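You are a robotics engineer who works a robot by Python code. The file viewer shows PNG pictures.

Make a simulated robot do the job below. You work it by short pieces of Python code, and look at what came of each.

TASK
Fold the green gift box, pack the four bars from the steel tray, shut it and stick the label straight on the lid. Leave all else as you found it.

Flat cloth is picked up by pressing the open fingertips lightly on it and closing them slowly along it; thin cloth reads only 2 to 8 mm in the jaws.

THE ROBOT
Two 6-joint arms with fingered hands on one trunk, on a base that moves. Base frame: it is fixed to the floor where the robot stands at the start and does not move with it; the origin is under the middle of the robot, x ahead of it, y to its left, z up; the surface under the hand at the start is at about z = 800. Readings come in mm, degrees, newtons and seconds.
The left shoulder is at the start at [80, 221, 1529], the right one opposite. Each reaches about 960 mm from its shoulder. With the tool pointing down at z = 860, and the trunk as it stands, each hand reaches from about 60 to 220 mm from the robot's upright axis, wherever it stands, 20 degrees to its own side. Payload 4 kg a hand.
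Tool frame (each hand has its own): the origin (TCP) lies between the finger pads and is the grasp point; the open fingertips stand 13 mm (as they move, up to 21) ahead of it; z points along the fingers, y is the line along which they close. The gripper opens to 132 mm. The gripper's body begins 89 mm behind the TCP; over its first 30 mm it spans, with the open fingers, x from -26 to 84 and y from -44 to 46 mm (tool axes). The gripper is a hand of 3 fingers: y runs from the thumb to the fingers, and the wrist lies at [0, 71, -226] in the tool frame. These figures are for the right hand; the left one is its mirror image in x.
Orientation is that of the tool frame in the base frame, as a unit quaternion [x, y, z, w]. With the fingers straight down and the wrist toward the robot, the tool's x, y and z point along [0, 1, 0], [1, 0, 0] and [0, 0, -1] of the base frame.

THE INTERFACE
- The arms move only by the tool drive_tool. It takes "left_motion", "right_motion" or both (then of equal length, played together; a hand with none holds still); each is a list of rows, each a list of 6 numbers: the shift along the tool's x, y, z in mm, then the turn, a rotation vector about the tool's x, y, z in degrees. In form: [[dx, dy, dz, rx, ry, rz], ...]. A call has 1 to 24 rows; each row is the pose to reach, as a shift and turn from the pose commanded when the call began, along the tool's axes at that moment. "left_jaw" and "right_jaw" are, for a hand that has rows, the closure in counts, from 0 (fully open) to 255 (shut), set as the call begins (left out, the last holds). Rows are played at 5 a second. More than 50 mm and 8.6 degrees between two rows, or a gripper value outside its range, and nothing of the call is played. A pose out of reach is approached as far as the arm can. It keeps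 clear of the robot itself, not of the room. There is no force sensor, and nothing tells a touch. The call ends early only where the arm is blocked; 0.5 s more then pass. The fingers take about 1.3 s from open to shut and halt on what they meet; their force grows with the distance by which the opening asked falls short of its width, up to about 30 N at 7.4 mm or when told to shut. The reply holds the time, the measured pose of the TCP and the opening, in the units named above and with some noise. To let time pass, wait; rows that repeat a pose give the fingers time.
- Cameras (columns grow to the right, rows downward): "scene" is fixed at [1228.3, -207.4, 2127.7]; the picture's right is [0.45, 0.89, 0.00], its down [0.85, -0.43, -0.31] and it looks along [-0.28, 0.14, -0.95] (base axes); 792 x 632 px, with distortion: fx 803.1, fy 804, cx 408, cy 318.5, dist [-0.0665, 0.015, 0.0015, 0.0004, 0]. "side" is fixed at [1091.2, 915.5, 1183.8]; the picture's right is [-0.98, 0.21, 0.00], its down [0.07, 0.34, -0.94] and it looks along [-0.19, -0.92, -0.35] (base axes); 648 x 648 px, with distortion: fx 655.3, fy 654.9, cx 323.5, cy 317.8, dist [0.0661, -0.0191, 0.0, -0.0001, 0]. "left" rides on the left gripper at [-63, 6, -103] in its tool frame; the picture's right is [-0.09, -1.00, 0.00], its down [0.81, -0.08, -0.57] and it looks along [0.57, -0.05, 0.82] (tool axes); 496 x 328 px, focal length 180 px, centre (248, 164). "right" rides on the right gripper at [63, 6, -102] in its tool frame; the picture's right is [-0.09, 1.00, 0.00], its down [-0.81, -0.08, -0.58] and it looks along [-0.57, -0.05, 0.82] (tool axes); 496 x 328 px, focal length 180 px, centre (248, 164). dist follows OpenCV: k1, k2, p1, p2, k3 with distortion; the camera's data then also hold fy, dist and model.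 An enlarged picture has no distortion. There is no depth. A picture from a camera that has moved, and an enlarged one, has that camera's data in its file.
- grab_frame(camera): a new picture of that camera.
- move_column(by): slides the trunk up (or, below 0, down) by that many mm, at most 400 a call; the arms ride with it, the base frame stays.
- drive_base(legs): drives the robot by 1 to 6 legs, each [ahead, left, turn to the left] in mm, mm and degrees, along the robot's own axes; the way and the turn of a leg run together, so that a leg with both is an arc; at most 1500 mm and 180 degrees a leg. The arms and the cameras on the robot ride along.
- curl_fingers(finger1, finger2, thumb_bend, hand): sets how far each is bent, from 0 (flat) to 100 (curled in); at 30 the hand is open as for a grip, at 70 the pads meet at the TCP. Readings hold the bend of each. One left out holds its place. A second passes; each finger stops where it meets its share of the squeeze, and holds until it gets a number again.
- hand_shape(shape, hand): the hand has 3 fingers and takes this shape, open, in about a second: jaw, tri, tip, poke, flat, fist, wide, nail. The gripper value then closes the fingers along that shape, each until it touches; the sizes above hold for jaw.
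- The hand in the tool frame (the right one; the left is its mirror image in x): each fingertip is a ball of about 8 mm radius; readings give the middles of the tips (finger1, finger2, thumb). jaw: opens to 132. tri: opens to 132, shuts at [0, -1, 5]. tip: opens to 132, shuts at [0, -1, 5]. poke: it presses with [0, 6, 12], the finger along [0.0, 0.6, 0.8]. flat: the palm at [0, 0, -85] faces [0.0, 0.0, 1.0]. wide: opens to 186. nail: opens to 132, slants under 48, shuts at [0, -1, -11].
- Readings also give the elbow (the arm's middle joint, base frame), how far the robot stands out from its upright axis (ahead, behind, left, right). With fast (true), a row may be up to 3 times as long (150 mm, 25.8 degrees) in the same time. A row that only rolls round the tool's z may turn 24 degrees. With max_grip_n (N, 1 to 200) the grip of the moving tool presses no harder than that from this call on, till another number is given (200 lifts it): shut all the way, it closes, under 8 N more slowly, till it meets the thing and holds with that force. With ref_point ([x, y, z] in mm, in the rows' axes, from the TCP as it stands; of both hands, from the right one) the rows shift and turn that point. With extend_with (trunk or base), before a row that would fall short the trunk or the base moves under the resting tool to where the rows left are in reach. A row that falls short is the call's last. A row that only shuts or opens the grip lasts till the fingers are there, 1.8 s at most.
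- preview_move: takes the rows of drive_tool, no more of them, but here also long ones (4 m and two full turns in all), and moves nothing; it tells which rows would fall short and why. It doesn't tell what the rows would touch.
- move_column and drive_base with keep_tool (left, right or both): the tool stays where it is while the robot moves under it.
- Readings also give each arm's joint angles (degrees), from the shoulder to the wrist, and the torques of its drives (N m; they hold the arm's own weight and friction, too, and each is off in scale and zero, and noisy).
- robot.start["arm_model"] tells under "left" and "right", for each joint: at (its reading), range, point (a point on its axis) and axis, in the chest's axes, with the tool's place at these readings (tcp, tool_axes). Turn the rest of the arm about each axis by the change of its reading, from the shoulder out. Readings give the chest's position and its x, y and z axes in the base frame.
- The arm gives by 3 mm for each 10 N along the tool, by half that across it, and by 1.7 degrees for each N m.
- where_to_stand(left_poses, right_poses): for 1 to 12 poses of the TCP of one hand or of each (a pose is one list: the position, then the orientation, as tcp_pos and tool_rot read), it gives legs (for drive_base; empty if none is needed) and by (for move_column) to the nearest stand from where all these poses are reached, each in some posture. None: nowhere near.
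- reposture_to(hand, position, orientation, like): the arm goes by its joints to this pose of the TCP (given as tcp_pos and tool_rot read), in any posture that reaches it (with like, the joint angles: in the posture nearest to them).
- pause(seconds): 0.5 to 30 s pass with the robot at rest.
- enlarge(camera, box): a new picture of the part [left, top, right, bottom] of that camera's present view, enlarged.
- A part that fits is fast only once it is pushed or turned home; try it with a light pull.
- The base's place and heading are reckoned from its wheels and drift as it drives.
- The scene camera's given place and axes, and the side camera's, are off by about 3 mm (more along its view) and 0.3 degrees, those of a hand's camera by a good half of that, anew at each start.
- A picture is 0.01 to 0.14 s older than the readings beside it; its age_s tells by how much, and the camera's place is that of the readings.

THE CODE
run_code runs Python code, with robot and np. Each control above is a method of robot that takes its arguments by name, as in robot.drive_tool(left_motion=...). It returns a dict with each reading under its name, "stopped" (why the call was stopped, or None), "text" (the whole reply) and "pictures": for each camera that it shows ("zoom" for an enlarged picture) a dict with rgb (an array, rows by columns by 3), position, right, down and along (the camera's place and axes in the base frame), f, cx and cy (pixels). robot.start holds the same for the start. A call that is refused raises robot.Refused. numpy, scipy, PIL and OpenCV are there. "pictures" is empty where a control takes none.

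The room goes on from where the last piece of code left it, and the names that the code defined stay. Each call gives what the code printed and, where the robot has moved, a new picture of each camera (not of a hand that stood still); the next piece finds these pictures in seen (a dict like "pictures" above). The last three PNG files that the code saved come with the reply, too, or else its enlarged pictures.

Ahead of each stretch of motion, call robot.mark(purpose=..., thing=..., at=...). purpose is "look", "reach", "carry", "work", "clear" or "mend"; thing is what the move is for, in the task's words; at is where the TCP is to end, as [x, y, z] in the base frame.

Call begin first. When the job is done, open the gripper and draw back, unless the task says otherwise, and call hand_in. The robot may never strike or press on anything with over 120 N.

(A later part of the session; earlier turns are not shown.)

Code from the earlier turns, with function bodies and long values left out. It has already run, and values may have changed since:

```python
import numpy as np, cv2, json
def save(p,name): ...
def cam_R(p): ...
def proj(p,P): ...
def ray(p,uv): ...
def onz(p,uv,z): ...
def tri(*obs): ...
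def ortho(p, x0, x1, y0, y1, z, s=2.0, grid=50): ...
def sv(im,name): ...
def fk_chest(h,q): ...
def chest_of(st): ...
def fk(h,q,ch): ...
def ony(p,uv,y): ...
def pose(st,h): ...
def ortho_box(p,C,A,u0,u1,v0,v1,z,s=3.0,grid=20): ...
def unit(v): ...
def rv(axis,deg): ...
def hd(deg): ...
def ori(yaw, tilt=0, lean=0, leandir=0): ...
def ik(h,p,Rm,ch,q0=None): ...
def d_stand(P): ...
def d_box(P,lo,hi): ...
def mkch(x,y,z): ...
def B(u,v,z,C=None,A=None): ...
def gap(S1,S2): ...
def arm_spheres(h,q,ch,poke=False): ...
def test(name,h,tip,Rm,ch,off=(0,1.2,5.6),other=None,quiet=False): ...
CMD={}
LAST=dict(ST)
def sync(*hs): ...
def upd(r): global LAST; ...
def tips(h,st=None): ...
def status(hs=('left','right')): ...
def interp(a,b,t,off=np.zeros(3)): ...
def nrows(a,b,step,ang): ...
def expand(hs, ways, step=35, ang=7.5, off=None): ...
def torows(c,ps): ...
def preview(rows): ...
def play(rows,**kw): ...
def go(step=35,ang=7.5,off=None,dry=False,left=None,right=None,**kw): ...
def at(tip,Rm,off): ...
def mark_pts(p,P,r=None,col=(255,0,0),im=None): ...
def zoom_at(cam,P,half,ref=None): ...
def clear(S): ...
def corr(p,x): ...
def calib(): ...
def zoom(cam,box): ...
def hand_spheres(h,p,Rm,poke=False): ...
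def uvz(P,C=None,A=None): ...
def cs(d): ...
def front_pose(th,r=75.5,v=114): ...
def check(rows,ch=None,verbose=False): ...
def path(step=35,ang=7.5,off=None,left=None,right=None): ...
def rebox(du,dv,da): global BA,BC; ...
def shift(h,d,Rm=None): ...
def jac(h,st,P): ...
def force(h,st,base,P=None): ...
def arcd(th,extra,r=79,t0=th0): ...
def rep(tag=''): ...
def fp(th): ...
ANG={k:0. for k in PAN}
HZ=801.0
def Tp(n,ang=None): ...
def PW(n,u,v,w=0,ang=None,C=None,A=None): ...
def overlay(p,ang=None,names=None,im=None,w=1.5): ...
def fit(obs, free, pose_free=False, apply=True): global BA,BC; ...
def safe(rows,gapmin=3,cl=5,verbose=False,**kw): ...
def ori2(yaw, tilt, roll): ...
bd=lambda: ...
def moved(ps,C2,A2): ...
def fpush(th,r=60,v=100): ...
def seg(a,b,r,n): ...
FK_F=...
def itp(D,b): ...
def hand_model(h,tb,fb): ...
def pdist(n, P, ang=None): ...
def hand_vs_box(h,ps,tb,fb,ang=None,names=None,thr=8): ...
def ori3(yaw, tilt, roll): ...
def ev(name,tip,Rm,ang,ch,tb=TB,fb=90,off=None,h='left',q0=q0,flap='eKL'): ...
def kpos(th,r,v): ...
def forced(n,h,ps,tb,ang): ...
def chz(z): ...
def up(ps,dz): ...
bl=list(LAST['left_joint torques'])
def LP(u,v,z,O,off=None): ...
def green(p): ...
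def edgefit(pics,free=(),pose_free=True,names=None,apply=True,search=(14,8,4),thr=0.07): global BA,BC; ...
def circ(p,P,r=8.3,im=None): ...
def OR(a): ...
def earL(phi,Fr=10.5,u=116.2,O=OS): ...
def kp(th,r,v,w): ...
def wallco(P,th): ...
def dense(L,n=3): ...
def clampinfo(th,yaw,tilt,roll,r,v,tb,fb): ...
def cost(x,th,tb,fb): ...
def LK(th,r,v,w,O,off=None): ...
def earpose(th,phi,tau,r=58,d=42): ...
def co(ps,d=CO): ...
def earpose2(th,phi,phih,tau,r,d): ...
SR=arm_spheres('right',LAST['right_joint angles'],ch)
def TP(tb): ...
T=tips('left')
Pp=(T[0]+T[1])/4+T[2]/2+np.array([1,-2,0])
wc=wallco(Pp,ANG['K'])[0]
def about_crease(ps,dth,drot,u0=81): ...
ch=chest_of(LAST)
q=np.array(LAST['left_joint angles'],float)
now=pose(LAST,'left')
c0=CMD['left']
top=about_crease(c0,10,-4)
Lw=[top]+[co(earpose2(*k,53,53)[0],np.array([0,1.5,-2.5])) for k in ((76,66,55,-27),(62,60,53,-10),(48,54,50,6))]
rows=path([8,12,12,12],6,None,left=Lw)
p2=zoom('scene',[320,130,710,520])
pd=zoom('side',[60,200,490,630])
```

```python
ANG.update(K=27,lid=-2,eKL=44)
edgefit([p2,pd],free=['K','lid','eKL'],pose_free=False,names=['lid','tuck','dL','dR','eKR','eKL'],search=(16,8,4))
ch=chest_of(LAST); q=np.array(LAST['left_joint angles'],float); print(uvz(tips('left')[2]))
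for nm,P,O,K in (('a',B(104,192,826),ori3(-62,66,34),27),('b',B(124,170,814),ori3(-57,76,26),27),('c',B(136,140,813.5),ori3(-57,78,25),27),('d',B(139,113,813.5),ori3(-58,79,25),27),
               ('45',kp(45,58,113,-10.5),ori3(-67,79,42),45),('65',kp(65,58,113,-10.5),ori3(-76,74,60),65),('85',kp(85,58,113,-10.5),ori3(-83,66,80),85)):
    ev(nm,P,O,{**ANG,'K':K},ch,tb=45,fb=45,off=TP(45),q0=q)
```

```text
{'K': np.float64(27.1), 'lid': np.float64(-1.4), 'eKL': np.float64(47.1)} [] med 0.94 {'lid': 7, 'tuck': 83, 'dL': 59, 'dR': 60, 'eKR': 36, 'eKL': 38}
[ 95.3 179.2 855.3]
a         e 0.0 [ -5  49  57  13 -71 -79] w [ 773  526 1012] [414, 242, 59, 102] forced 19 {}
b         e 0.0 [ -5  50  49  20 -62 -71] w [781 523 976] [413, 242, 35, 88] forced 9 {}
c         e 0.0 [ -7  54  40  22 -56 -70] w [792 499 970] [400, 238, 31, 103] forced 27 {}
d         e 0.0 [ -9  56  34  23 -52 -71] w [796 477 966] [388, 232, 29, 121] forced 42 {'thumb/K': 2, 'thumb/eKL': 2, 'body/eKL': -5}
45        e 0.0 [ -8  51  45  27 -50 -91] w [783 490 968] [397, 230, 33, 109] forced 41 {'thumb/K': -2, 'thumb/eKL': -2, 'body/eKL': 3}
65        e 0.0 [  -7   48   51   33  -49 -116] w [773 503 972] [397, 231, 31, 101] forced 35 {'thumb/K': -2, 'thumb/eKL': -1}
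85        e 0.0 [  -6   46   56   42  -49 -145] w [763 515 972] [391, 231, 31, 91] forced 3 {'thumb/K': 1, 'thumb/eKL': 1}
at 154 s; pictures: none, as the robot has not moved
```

```python
CO=np.array([1.5,2.5,-2.8])
def LT(P,O,tb=45): return at(P+CO,O,TP(tb))
Lw=[LT(B(104,192,828),ori3(-62,66,34)),LT(B(124,170,815),ori3(-57,76,26)),LT(B(137,140,814),ori3(-57,78,25)),LT(B(140,112,814),ori3(-58,79,25))]
robot.mark(purpose='reach',thing='back wall of the gift box, from below',at=[float(x) for x in Lw[-1][0]])
rows=path([14,16,18,16],7.5,{'left':TP(45)},left=Lw)
r=safe(rows,left_jaw=95,max_grip_n=30); status(['left'])
T=tips('left'); print(uvz(T[2]),wallco(T[2],27),LAST['left_fingertips'],'FL',force('left',LAST,bl)[0])
pa=zoom_at('side',B(130,134,835),70); sv(circ(pa,T,9,overlay(pa)),'a.png')
```

```text
rows 10 {'err': 0, 'gap': 95, 'dq': 6, 'stand': 368, 'disp': 214, 'table': 27, 'basket': 85}
l tcp [932.4 317.1 857.1] off [-3.4  0.4 -0.1] [-0.  -0.2  0. ] w 84.4 q [ -9  55  36  23 -52 -71] {'stand': 391, 'disp': 233, 'table': 27, 'basket': 116}
   tips [[912.4, 288.9, 894.4], [932.2, 298.8, 904.0], [948.6, 330.9, 812.4]] bend [45.0, 45.0, 44.0] tq [-0.3, 15.76, -3.77, 5.59, 0.58, 0.71, -0.1]
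chest [52.3, 358.1, 1177.8] t 157.2 gap 
[138.5 113.6 812.4] [[ 56.4 113.6 -15.9]] [[-12.2, 49.0, 6.0], [11.9, 48.5, 6.3], [0.1, -49.2, 5.3]] FL [ 0.3  1.4 -0.6]
at 157 s; pictures: scene, left, side, a.png
```

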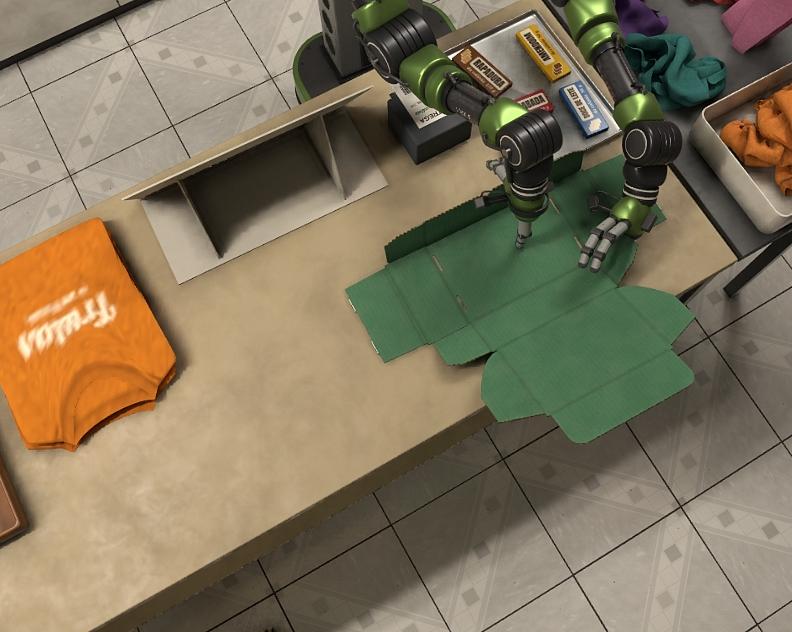

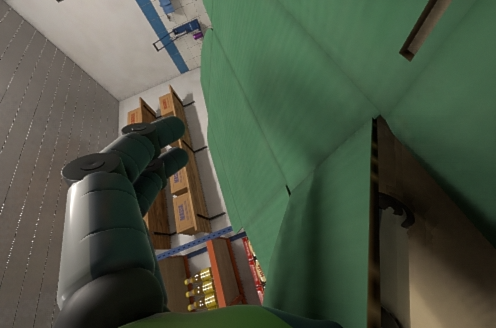

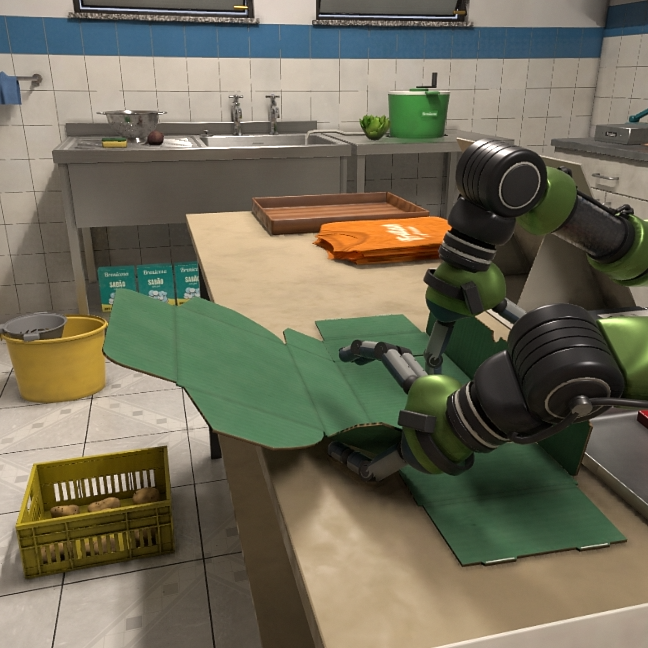

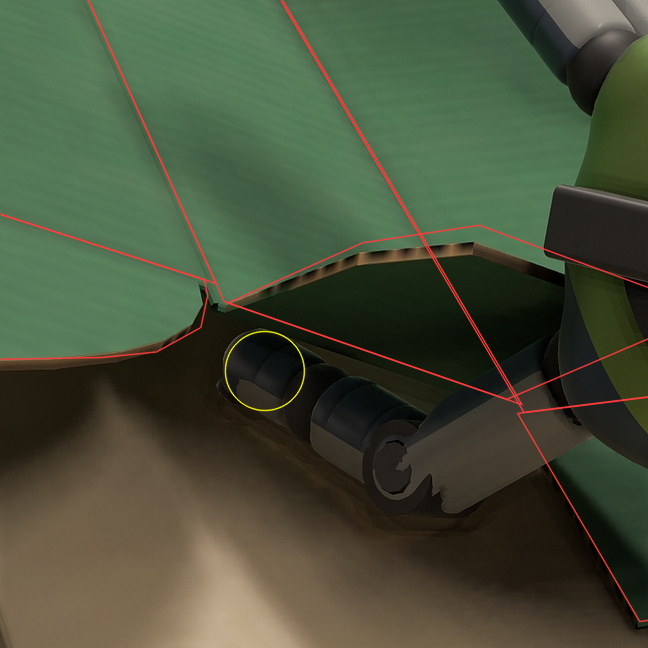

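```python
OC=ori3(-84,66,82); PC=at(kp(85,55,114,-10.5)+CO,OC,TP(56))
tip45=PC[0]-CO+OC@TP(45); print(uvz(tip45))
Lw=[LT(kp(33,58,112,-10.5),ori3(-62,79,33)),LT(kp(45,58,112,-10.5),ori3(-70,77,48)),LT(kp(57,58,113,-10.5),ori3(-78,72,65)),PC]
robot.mark(purpose='work',thing='back wall of the gift box: fold it up',at=[float(x) for x in PC[0]])
rows=path(16,7.5,{'left':TP(45)},left=Lw)
r=safe(rows); status()
T=tips('left'); print(uvz(T[2]),LAST['left_fingertips'],'FL',force('left',LAST,bl)[0])
p2=zoom('scene',[320,130,710,520]); pd=zoom('side',[150,130,600,580])
edgefit([p2,zoom('side',[290,280,630,590])],names=['oR','iR','oL','iL'],search=(10,6,4))
ANG.update(K=64,lid=-1)
edgefit([pd],free=['K'],pose_free=False,names=['lid','tuck','dL','dR'],search=(40,20,8,4))
print(wallco(T,ANG['K']))
sv(overlay(pd),'a.png'); sv(overlay(p2),'b.png')
```

```text
[114.5 116.3 852.3]
rows 11 {'err': 0, 'gap': 73, 'dq': 9, 'stand': 391, 'disp': 232, 'table': 19, 'basket': 76}
l tcp [874.7 332.3 857.4] off [-1.2  0.7 -0.4] [-0.2 -0.2 -0.1] w 82.9 q [  -5   50   46   49  -45 -156] {'stand': 413, 'disp': 245, 'table': 21, 'basket': 74}
   tips [[825.1, 323.8, 850.0], [829.9, 314.3, 871.6], [923.9, 336.4, 850.1]] bend [45.0, 45.0, 45.0] tq [0.12, 15.58, -3.68, 6.1, 1.2, 0.66, -0.03]
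r tcp [741.  252.5 840.8] off [ 6.4  1.7 15.5] [-0.5 -4.6  0.7] w 131.3 q [ -10   49   68   -6  -98 -162] {'stand': 65, 'disp': 28, 'table': 75, 'basket': 365}
   tips [[668.6, 252.1, 862.1], [673.8, 275.9, 862.0], [809.2, 242.3, 810.2]] bend [30.0, 30.0, 30.0] tq [1.01, 2.45, 1.67, -4.71, 0.26, -3.75, 0.02]
chest [52.6, 358.1, 1177.8] t 160.1 gap 90
[113.9 119.5 850.1] [[-12.2, 49.0, 6.0], [11.9, 48.5, 6.3], [0.5, -49.8, 3.9]] FL [-2.1  0.9  2. ]
{} [-0.3 -1.4  0.1] med 0.68 {'oR': 22, 'iR': 72, 'oL': 43, 'iL': 58}
box [811.8 213.7] 1.0207261504852443
Traceback (most recent call last):
  File "code92", line 12, in <module>
    edgefit([pd],free=['K'],pose_free=False,names=['lid','tuck','dL','dR'],search=(40,20,8,4))
    ~~~~~~~^^^^^^^^^^^^^^^^^^^^^^^^^^^^^^^^^^^^^^^^^^^^^^^^^^^^^^^^^^^^^^^^^^^^^^^^^^^^^^^^^^^
  File "code67", line 36, in edgefit
    r=least_squares(f,x,loss='cauchy',f_scale=0.7); x=r.x
  File "code67", line 35, in f
    an,C,A=model(x); return np.concatenate([((proj(p,world(n,Q,an,C,A))-T)*N).sum(1)/sc for p,n,Q,N,T,sc in O])
                            ~~~~~~~~~~~~~~^^^^^^^^^^^^^^^^^^^^^^^^^^^^^^^^^^^^^^^^^^^^^^^^^^^^^^^^^^^^^^^^^^^^^
ValueError: need at least one array to concatenate
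at 160 s; pictures: scene, left, side, 268_zoom.png, 269_zoom.png, 270_zoom.png
```

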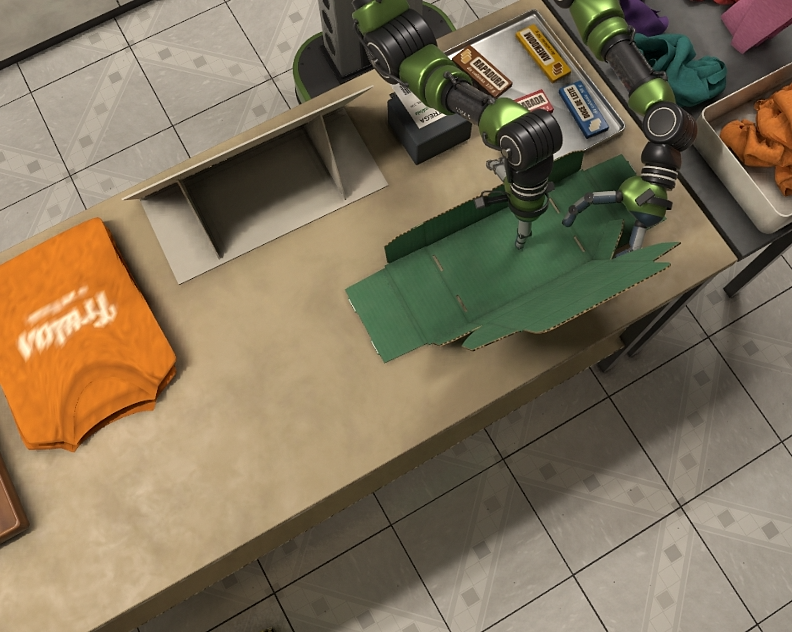

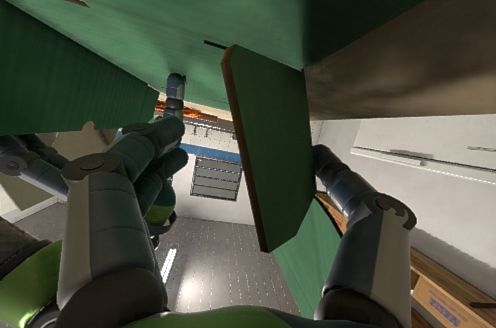

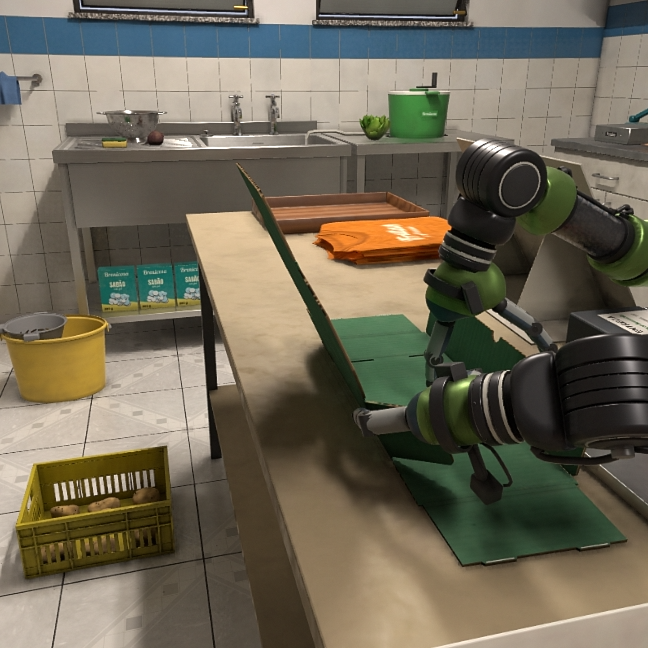

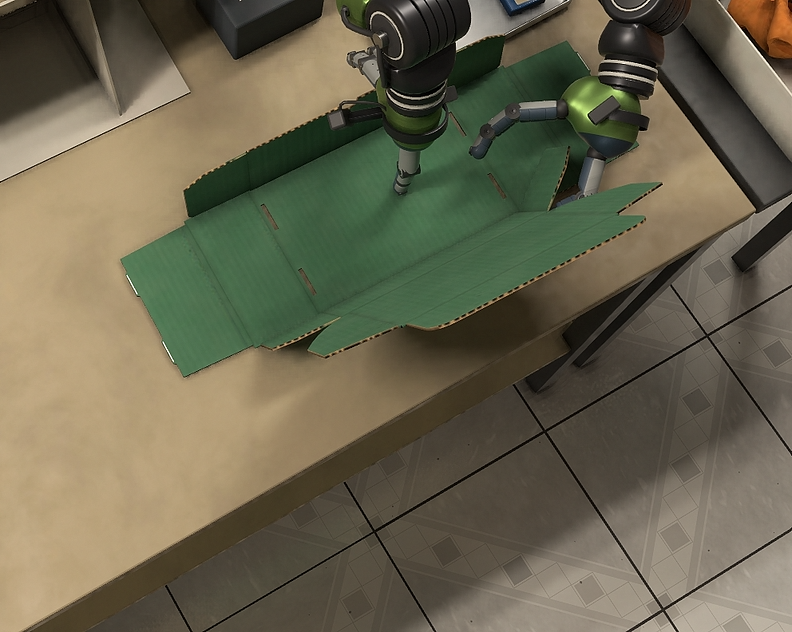

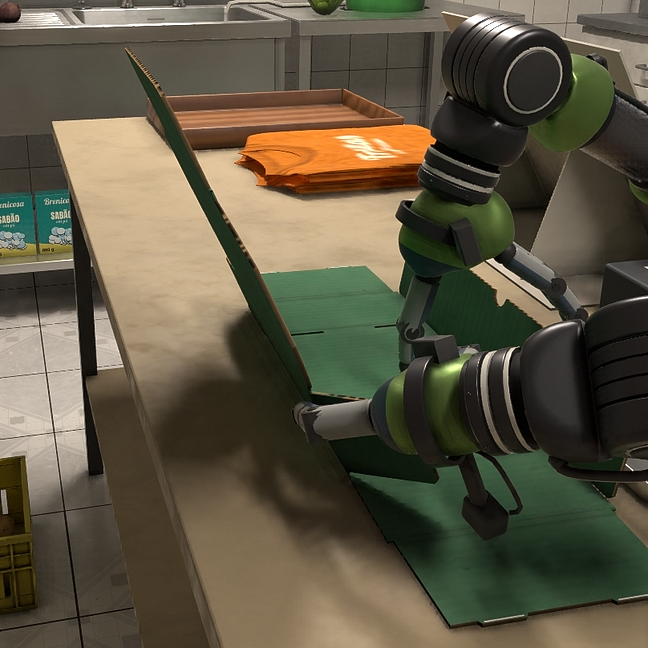

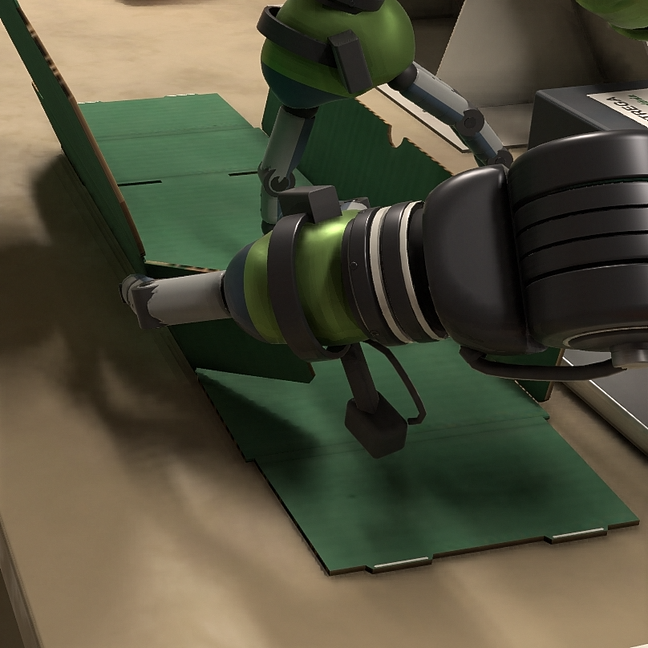

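```python
robot.mark(purpose='work',thing='back ear of the gift box: hold it flat',at=[float(x) for x in LAST['left_tcp_pos']])
r=upd(robot.curl_fingers(finger1=90,finger2=90,thumb_bend=56,hand='left')); status()
T=tips('left'); print(uvz(T),LAST['left_fingertips'],'FL',force('left',LAST,bl)[0])
p2=zoom('scene',[420,130,710,362]); pd=zoom('side',[250,130,640,520])
ANG.update(K=82,lid=-1,eKL=0)
try: edgefit([pd],free=['K'],pose_free=False,names=['lid','tuck','dL','dR'],search=(40,20,8,4))
except Exception as e: print(e)
print(wallco(T,ANG['K']))
sv(overlay(pd),'a.png'); sv(overlay(p2),'b.png'); save(zoom('left',[150,20,440,300]),'c.png')
```

```text
l tcp [875.1 332.4 859.4] off [-0.8  0.8  1.6] [-0.1 -0.6  0.2] w 18.5 q [  -5   50   46   49  -45 -155] {'stand': 415, 'disp': 246, 'table': 22, 'basket': 73}
   tips [[884.3, 353.8, 854.1], [889.0, 346.5, 876.0], [911.8, 334.0, 853.2]] bend [85.0, 85.0, 54.0] tq [-0.88, 13.23, -3.99, 4.92, 0.85, -0.36, -0.21]
r tcp [741.1 252.6 840.8] off [ 6.5  1.8 15.5] [-0.5 -4.6  0.7] w 131.3 q [ -10   49   68   -6  -98 -162] {'stand': 65, 'disp': 28, 'table': 75, 'basket': 365}
   tips [[668.7, 252.2, 862.1], [673.9, 276.0, 862.0], [809.3, 242.4, 810.2]] bend [30.0, 30.0, 30.0] tq [0.73, 2.22, 1.61, -4.49, 0.38, -3.82, 0.01]
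chest [52.6, 358.3, 1177.8] t 161.4 gap 91
[[ 75.  138.8 854.1]
 [ 79.6 131.4 876. ]
 [102.1 118.5 853.2]] [[-11.5, -13.1, -16.4], [12.0, -14.0, -18.1], [0.1, -36.9, 4.8]] FL [-5.7  1.2 -0.1]
{'K': np.float64(77.4)} [] med 0.54 {'lid': 14, 'tuck': 44, 'dL': 26, 'dR': 30}
[[ 50.5 138.8  17.5]
 [ 72.8 131.4  17.8]
 [ 55.6 118.5  -9.2]]
at 162 s; pictures: scene, left, side, a.png, b.png, c.png
```

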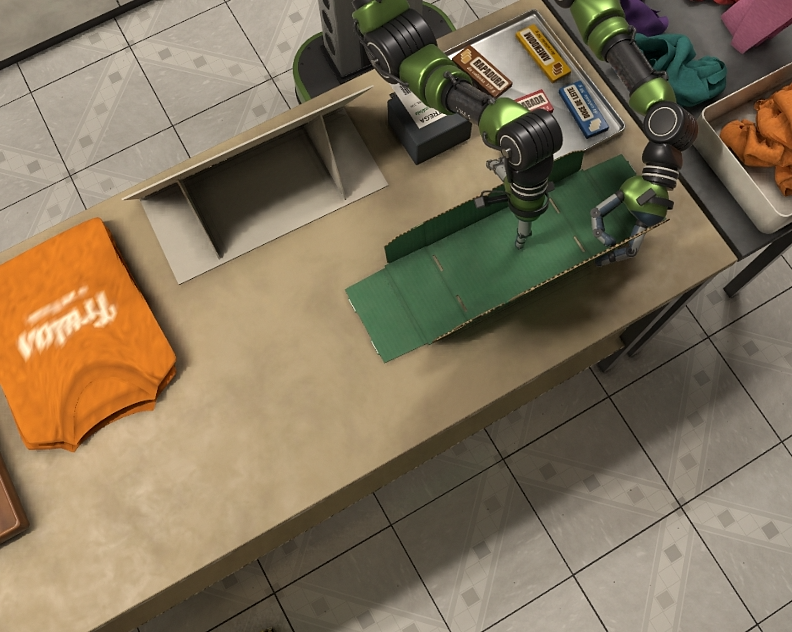

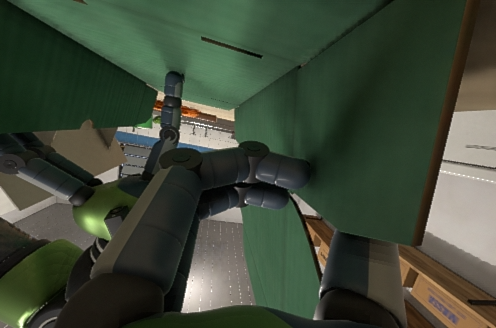

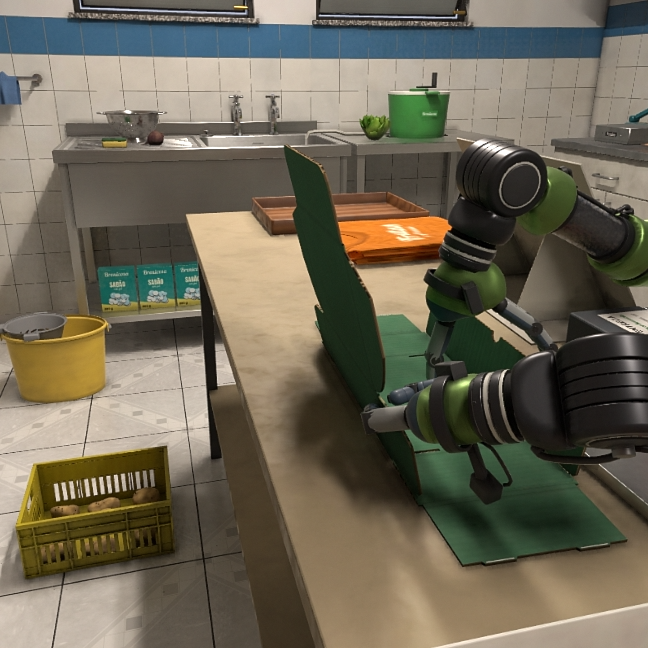

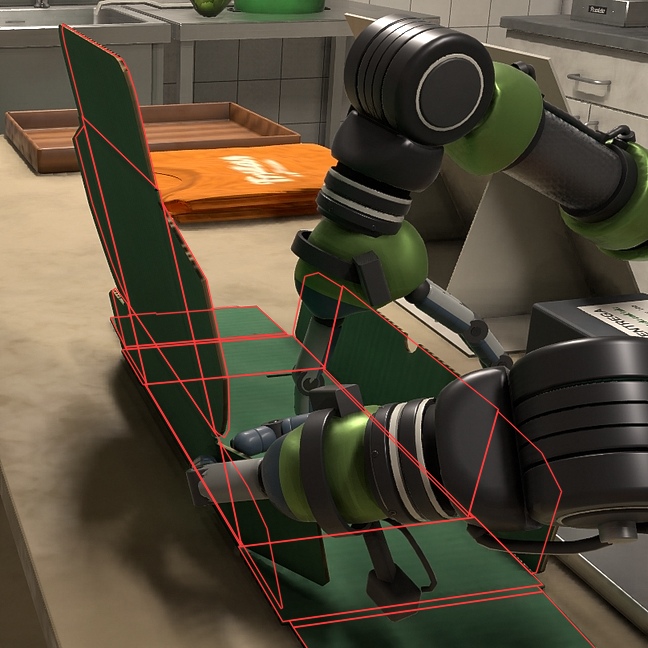

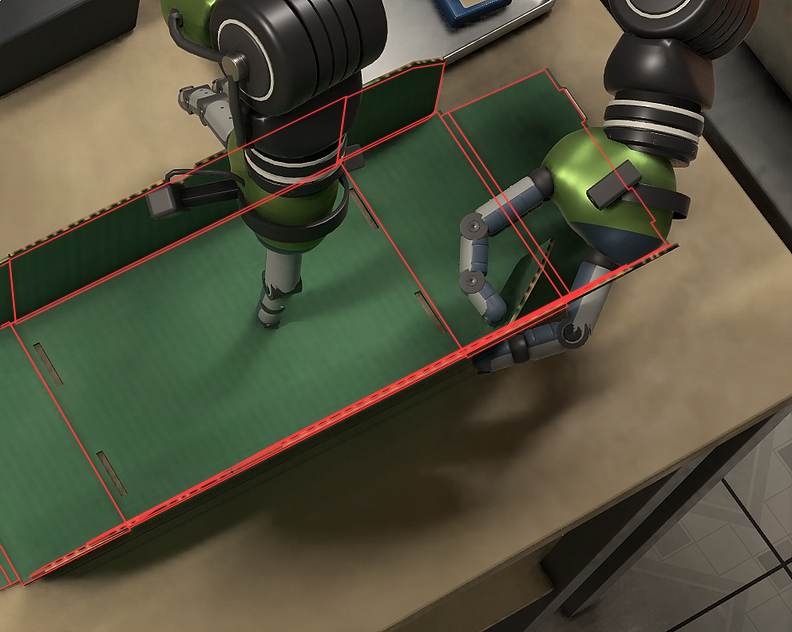

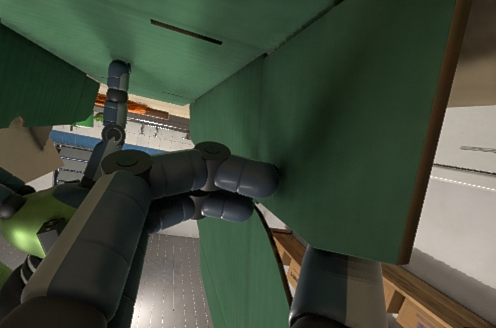

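```python
def look_K(box=[250,130,640,520],K=None,ear=None):
    global p2,pd
    p2=zoom('scene',[420,130,710,362]); pd=zoom('side',box)
    if K is not None: ANG['K']=K
    try: edgefit([pd],free=['K'],pose_free=False,names=['lid','tuck','dL','dR'],search=(30,15,8,4))
    except Exception as e: print(e)
    if ear is not None: ANG['eKL']=ear
    print(wallco(tips('left'),ANG['K']))
    sv(overlay(pd),'a.png'); sv(overlay(p2),'b.png')
r=upd(robot.curl_fingers(finger1=97,finger2=97,thumb_bend=58,hand='left')); status(['left'])
T=tips('left'); print(uvz(T),LAST['left_fingertips'],'FL',force('left',LAST,bl)[0])
look_K(K=80)
```

```text
l tcp [874.9 333.  858.4] off [-1.   1.4  0.6] [-0.1 -0.4  0.2] w 33.7 q [  -5   50   46   49  -45 -155] {'stand': 415, 'disp': 246, 'table': 22, 'basket': 74}
   tips [[891.5, 374.7, 859.8], [894.5, 366.8, 882.0], [918.8, 335.9, 850.8]] bend [97.0, 97.0, 46.0] tq [-1.13, 14.89, -4.51, 4.76, 1.32, -0.06, -0.11]
chest [52.0, 358.3, 1177.8] t 163.3 gap 
[[ 82.6 159.6 859.8]
 [ 85.5 151.6 882. ]
 [109.2 120.3 850.8]] [[-11.8, -22.9, -36.8], [11.9, -21.9, -38.3], [-0.3, -44.4, 4.9]] FL [-4.4 -0.4  1. ]
{'K': np.float64(79.6)} [] med 1.31 {'lid': 16, 'dL': 6}
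[[ 58.1 159.6   9. ]
 [ 80.5 151.6  10.1]
 [ 54.1 120.3 -18.8]]
at 164 s; pictures: scene, left, side, a.png, b.png
```

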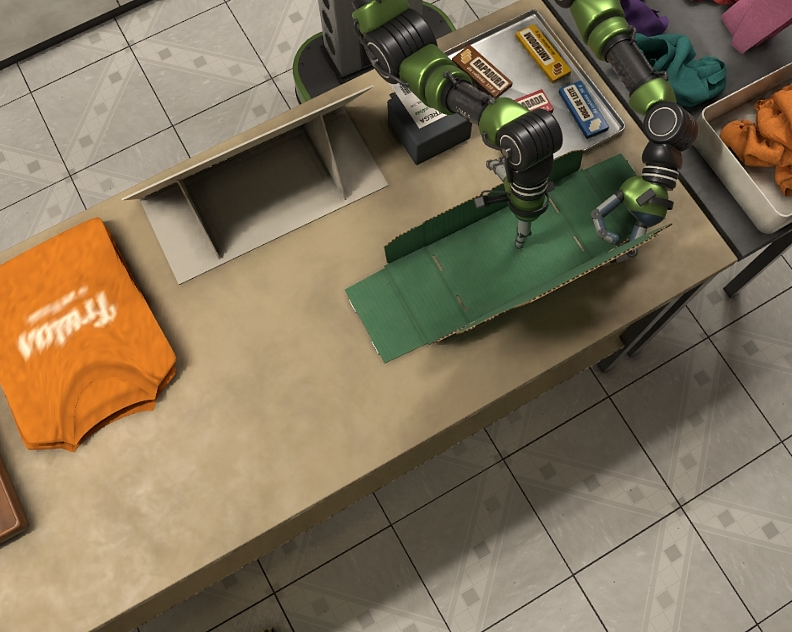

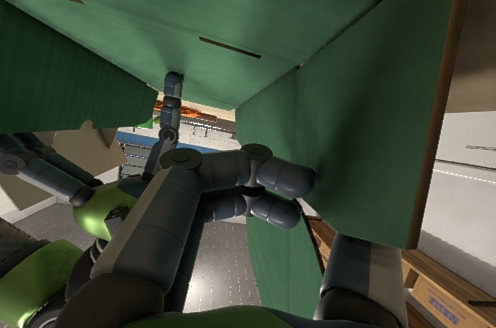

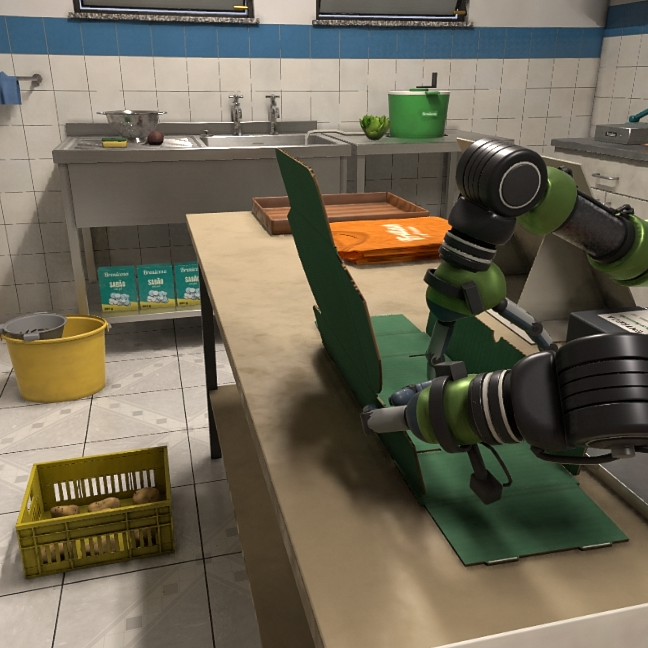

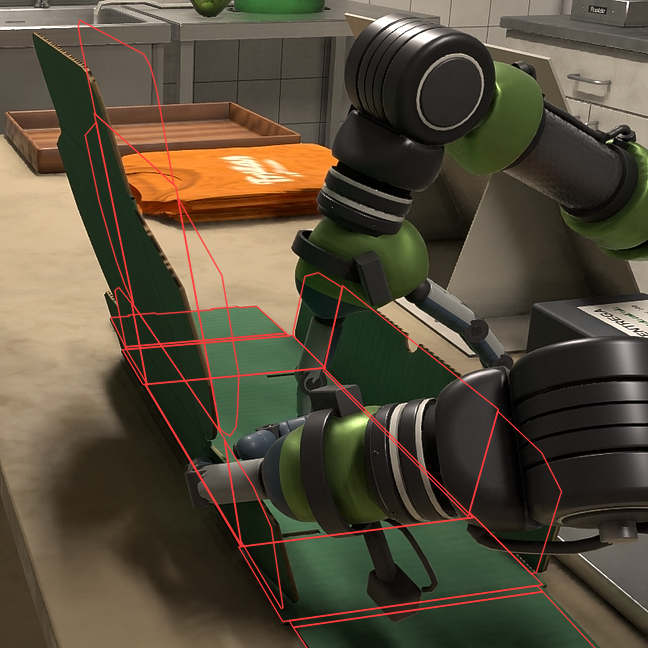

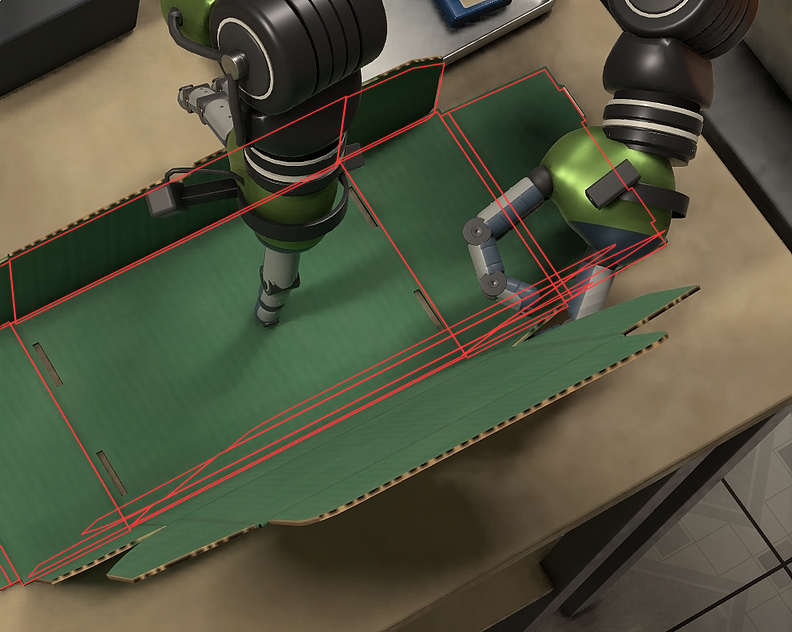

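```python
r=upd(robot.pause(seconds=0.6)); status(['left'])
T=tips('left'); print(uvz(T),LAST['left_fingertips'],'FL',force('left',LAST,bl)[0])
look_K(K=71,ear=12)
```

```text
l tcp [875.4 332.8 859.7] off [-0.5  1.2  1.9] [-0.1 -0.4  0.2] w 31.7 q [  -5   50   46   49  -45 -155] {'stand': 415, 'disp': 246, 'table': 22, 'basket': 73}
   tips [[890.5, 376.4, 862.6], [895.0, 366.6, 883.3], [912.8, 335.5, 853.1]] bend [97.0, 97.0, 53.0] tq [-0.64, 14.36, -3.42, 5.0, 1.07, -0.31, -0.21]
chest [52.5, 358.2, 1177.8] t 164.3 gap 
[[ 81.7 161.3 862.6]
 [ 86.  151.4 883.3]
 [103.2 120.  853.1]] [[-11.4, -21.6, -39.3], [11.9, -21.9, -38.3], [-0.5, -37.9, 4.0]] FL [-6.1  1.4  0.9]
need at least one array to concatenate
[[ 58.5 161.3  19.4]
 [ 79.5 151.4  22.1]
 [ 56.5 120.   -4.1]]
at 164 s; pictures: scene, side, a.png, b.png
```

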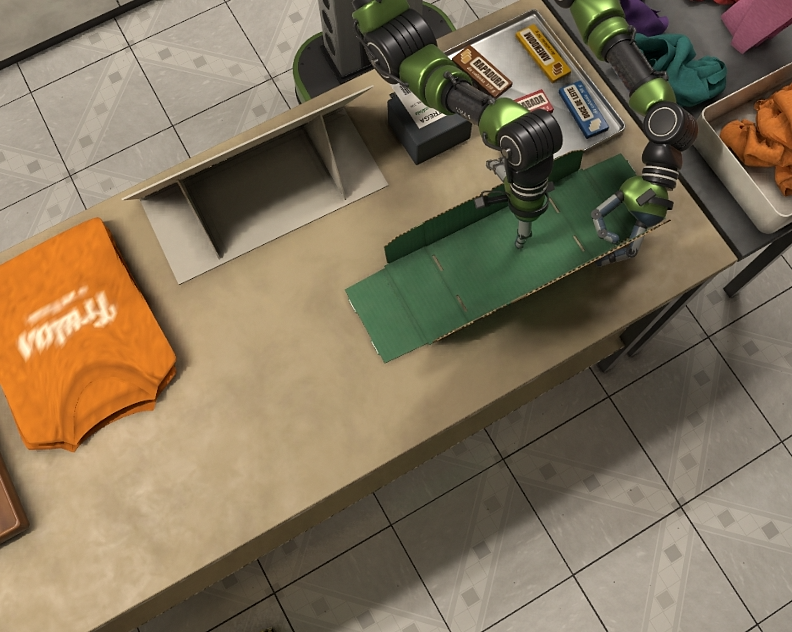

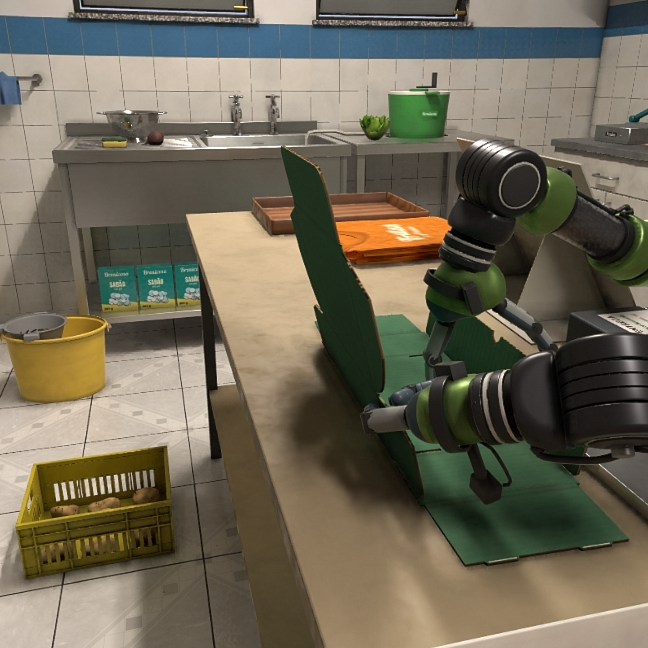

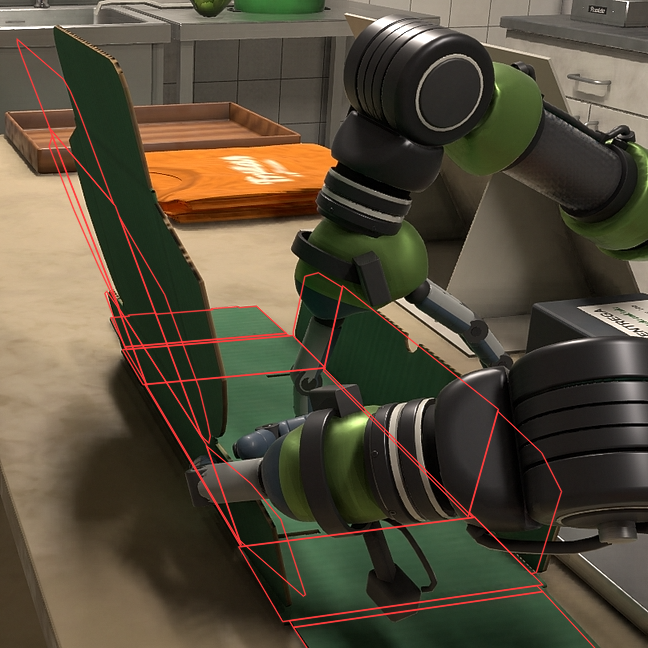

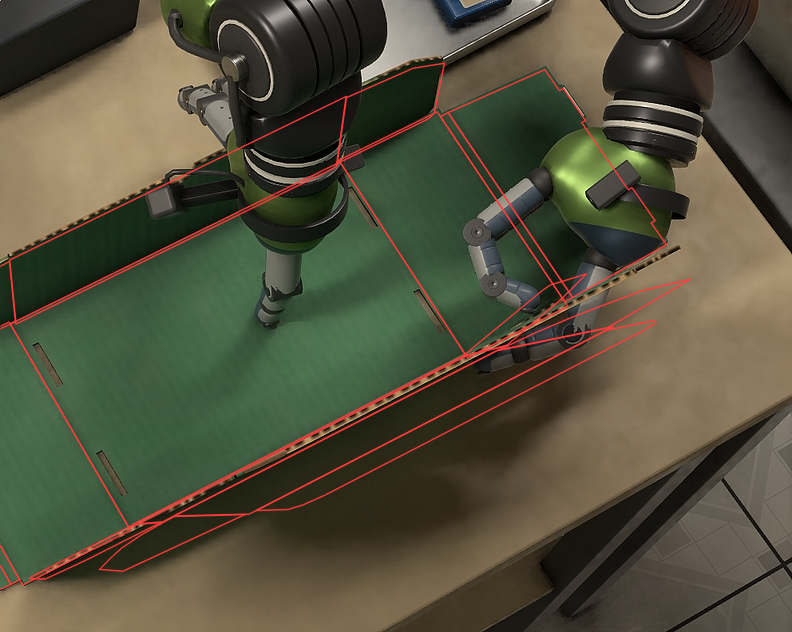

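```python
ANG['K']=76.5
FK_F[97]=((31,-41),(-5,-26),(-21.8,-38.6)); FK_F=dict(sorted(FK_F.items()))
TH=np.array([0,-37.9,4.]); ch=chest_of(LAST); q=np.array(LAST['left_joint angles'],float)
print(wallco(tips('left'),76.5))
def show(th,y,t,ro,r=56,v=119):
    global q
    O=ori3(y,t,ro); ps=at(kp(th,r,v,-9.5),O,TH); an={**ANG,'K':th,'eKL':-5,'lid':min(0,100-th)}
    F=wallco(np.array([[-11.6,-21.7,-39],[11.9,-21.9,-38.4]])@O.T+ps[0],th); d=F[:,1]-126.5; fa=np.degrees(np.arctan2(F[:,2],d)-np.arcsin(9/np.hypot(d,F[:,2])))
    qq,e=ik('left',*ps,ch,q); q=qq; S=arm_spheres('left',qq,ch)
    print(th,(y,t,ro),'e%.1f'%e,qq[[3,4,5,6]].round(),'r',F[:,0].round(),'phi',fa.round(),list(clear(S).values()),'gap',gap(S,SR),hand_vs_box('left',ps,53,97,an,thr=8)); return ps
SR=arm_spheres('right',LAST['right_joint angles'],ch)
show(76.5,-84,66,82)
show(88,-90,66,84); show(88,-92,62,84); show(100,-92,66,84); show(100,-95,62,84); show(116,-92,66,83); show(116,-95,62,84); show(128,-90,66,84); show(138,-88,66,84); show(138,-86,66,88);
```

```text
[[ 60.1 161.3  13.7]
 [ 81.2 151.4  14.4]
 [ 55.8 120.   -9.5]]
76.5 (-84, 66, 82) e0.0 [  45.   49.  -45. -155.] r [60. 81.] phi [ 7. 11.] [413, 246, 23, 77] gap 88 {'thumb/K': -1, 'thumb/eKL': -1, 'fing/eKL': 6}
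88 (-90, 66, 84) e0.0 [  40.   57.  -49. -166.] r [64. 85.] phi [-3. -8.] [414, 249, 25, 66] gap 94 {'thumb/K': -1, 'thumb/eKL': 1, 'fing/eKL': 1, 'fing/dL': 3}
88 (-92, 62, 84) e0.0 [  38.   54.  -51. -167.] r [67. 87.] phi [ -5. -11.] [415, 250, 33, 77] gap 94 {'thumb/K': -1, 'thumb/eKL': 1, 'fing/eKL': -1, 'fing/dL': 0}
100 (-92, 66, 84) e0.0 [  43.   57.  -52. -166.] r [67. 87.] phi [ -8. -24.] [409, 241, 26, 64] gap 94 {'thumb/K': -1, 'thumb/eKL': 1, 'fing/eKL': -3, 'fing/dL': 0}
100 (-95, 62, 84) e0.0 [  40.   55.  -54. -169.] r [70. 89.] phi [-13. -30.] [411, 244, 34, 74] gap 95 {'thumb/K': -1, 'thumb/eKL': 1, 'fing/eKL': -6, 'fing/dL': -2}
116 (-92, 66, 83) e0.0 [  51.   54.  -54. -161.] r [71. 88.] phi [-14. -41.] [399, 226, 24, 64] gap 93 {'thumb/K': -1, 'thumb/eKL': 1, 'fing/eKL': -6, 'fing/dL': -2}
116 (-95, 62, 84) e0.0 [  48.   53.  -56. -165.] r [72. 90.] phi [-19. -47.] [402, 229, 32, 73] gap 94 {'thumb/K': -1, 'thumb/eKL': 1, 'fing/eKL': -8, 'fing/dL': -3}
128 (-90, 66, 84) e0.0 [  58.   52.  -53. -158.] r [73. 88.] phi [-17. -50.] [392, 214, 19, 63] gap 93 {'thumb/K': -1, 'thumb/eKL': 1, 'fing/eKL': -8, 'fing/dL': -5}
138 (-88, 66, 84) e0.0 [  63.   49.  -52. -154.] r [75. 87.] phi [-21. -56.] [385, 204, 14, 63] gap 92 {'thumb/K': -1, 'thumb/eKL': 1, 'fing/eKL': -8, 'fing/dL': -6}
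138 (-86, 66, 88) e0.0 [  64.   50.  -50. -157.] r [75. 88.] phi [-19. -54.] [385, 202, 10, 61] gap 91 {'thumb/K': -1, 'thumb/eKL': 1, 'fing/eKL': -8, 'fing/dL': -4}
at 164 s; pictures: none, as the robot has not moved
```

```python
print(CMD['left'][0]-at(kp(76.5,55.8,120,-9.5),ori3(-84,66,82),TH)[0])
CO=np.array([1.0,-1,-1.5])
def OB(th,y,t,ro,r=55.5,v=119): return at(kp(th,r,v,-9.5)+CO,ori3(y,t,ro),TH)
Lw=[OB(83,-88,65,83),OB(92,-89,65,84),OB(106,-88,65,84)]
robot.mark(purpose='work',thing='back wall of the gift box: bend it past upright so it stays',at=[float(x) for x in Lw[-1][0]])
rows=path(7,5,{'left':TH},left=Lw)
r=safe(rows); status()
T=tips('left'); print(uvz(T),LAST['left_fingertips'],'FL',force('left',LAST,bl)[0])
look_K(K=100,ear=0)
```

```text
[ 0.5 -1.5 -1.7]
rows 5 {'err': 0, 'gap': 88, 'dq': 6, 'stand': 400, 'disp': 230, 'table': 24, 'basket': 71}
l tcp [848.2 334.5 862.3] off [0.5 0.9 1.6] [-0.2 -0.1  0.2] w 32.8 q [  -4   46   54   50  -51 -157] {'stand': 401, 'disp': 230, 'table': 26, 'basket': 70}
   tips [[866.0, 376.1, 865.8], [869.5, 366.1, 888.3], [886.7, 333.4, 857.0]] bend [97.0, 97.0, 52.0] tq [-1.83, 14.73, -4.01, 6.82, 2.19, -0.8, 0.0]
r tcp [740.7 252.6 841. ] off [ 6.1  1.8 15.7] [-0.6 -4.6  0.5] w 131.6 q [ -10   49   68   -6  -98 -162] {'stand': 65, 'disp': 28, 'table': 75, 'basket': 365}
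   tips [[668.3, 252.5, 862.4], [673.6, 276.4, 862.2], [808.6, 241.0, 810.8]] bend [30.0, 30.0, 30.0] tq [0.64, 2.2, 1.72, -4.51, 0.43, -2.81, 0.07]
chest [52.8, 358.5, 1177.8] t 165.8 gap 90
[[ 57.1 161.4 865.8]
 [ 60.4 151.3 888.3]
 [ 77.1 118.3 857. ]] [[-11.9, -20.7, -38.6], [13.0, -21.3, -38.8], [0.2, -38.6, 4.6]] FL [-10.1   1.    4.8]
{'K': np.float64(103.8)} [] med 0.76 {'lid': 3, 'tuck': 41, 'dL': 28, 'dR': 30}
[[ 68.6 161.4   7.7]
 [ 89.7 151.3  -0.9]
 [ 55.3 118.3  -9.6]]
at 166 s; pictures: scene, left, side, a.png, b.png
```

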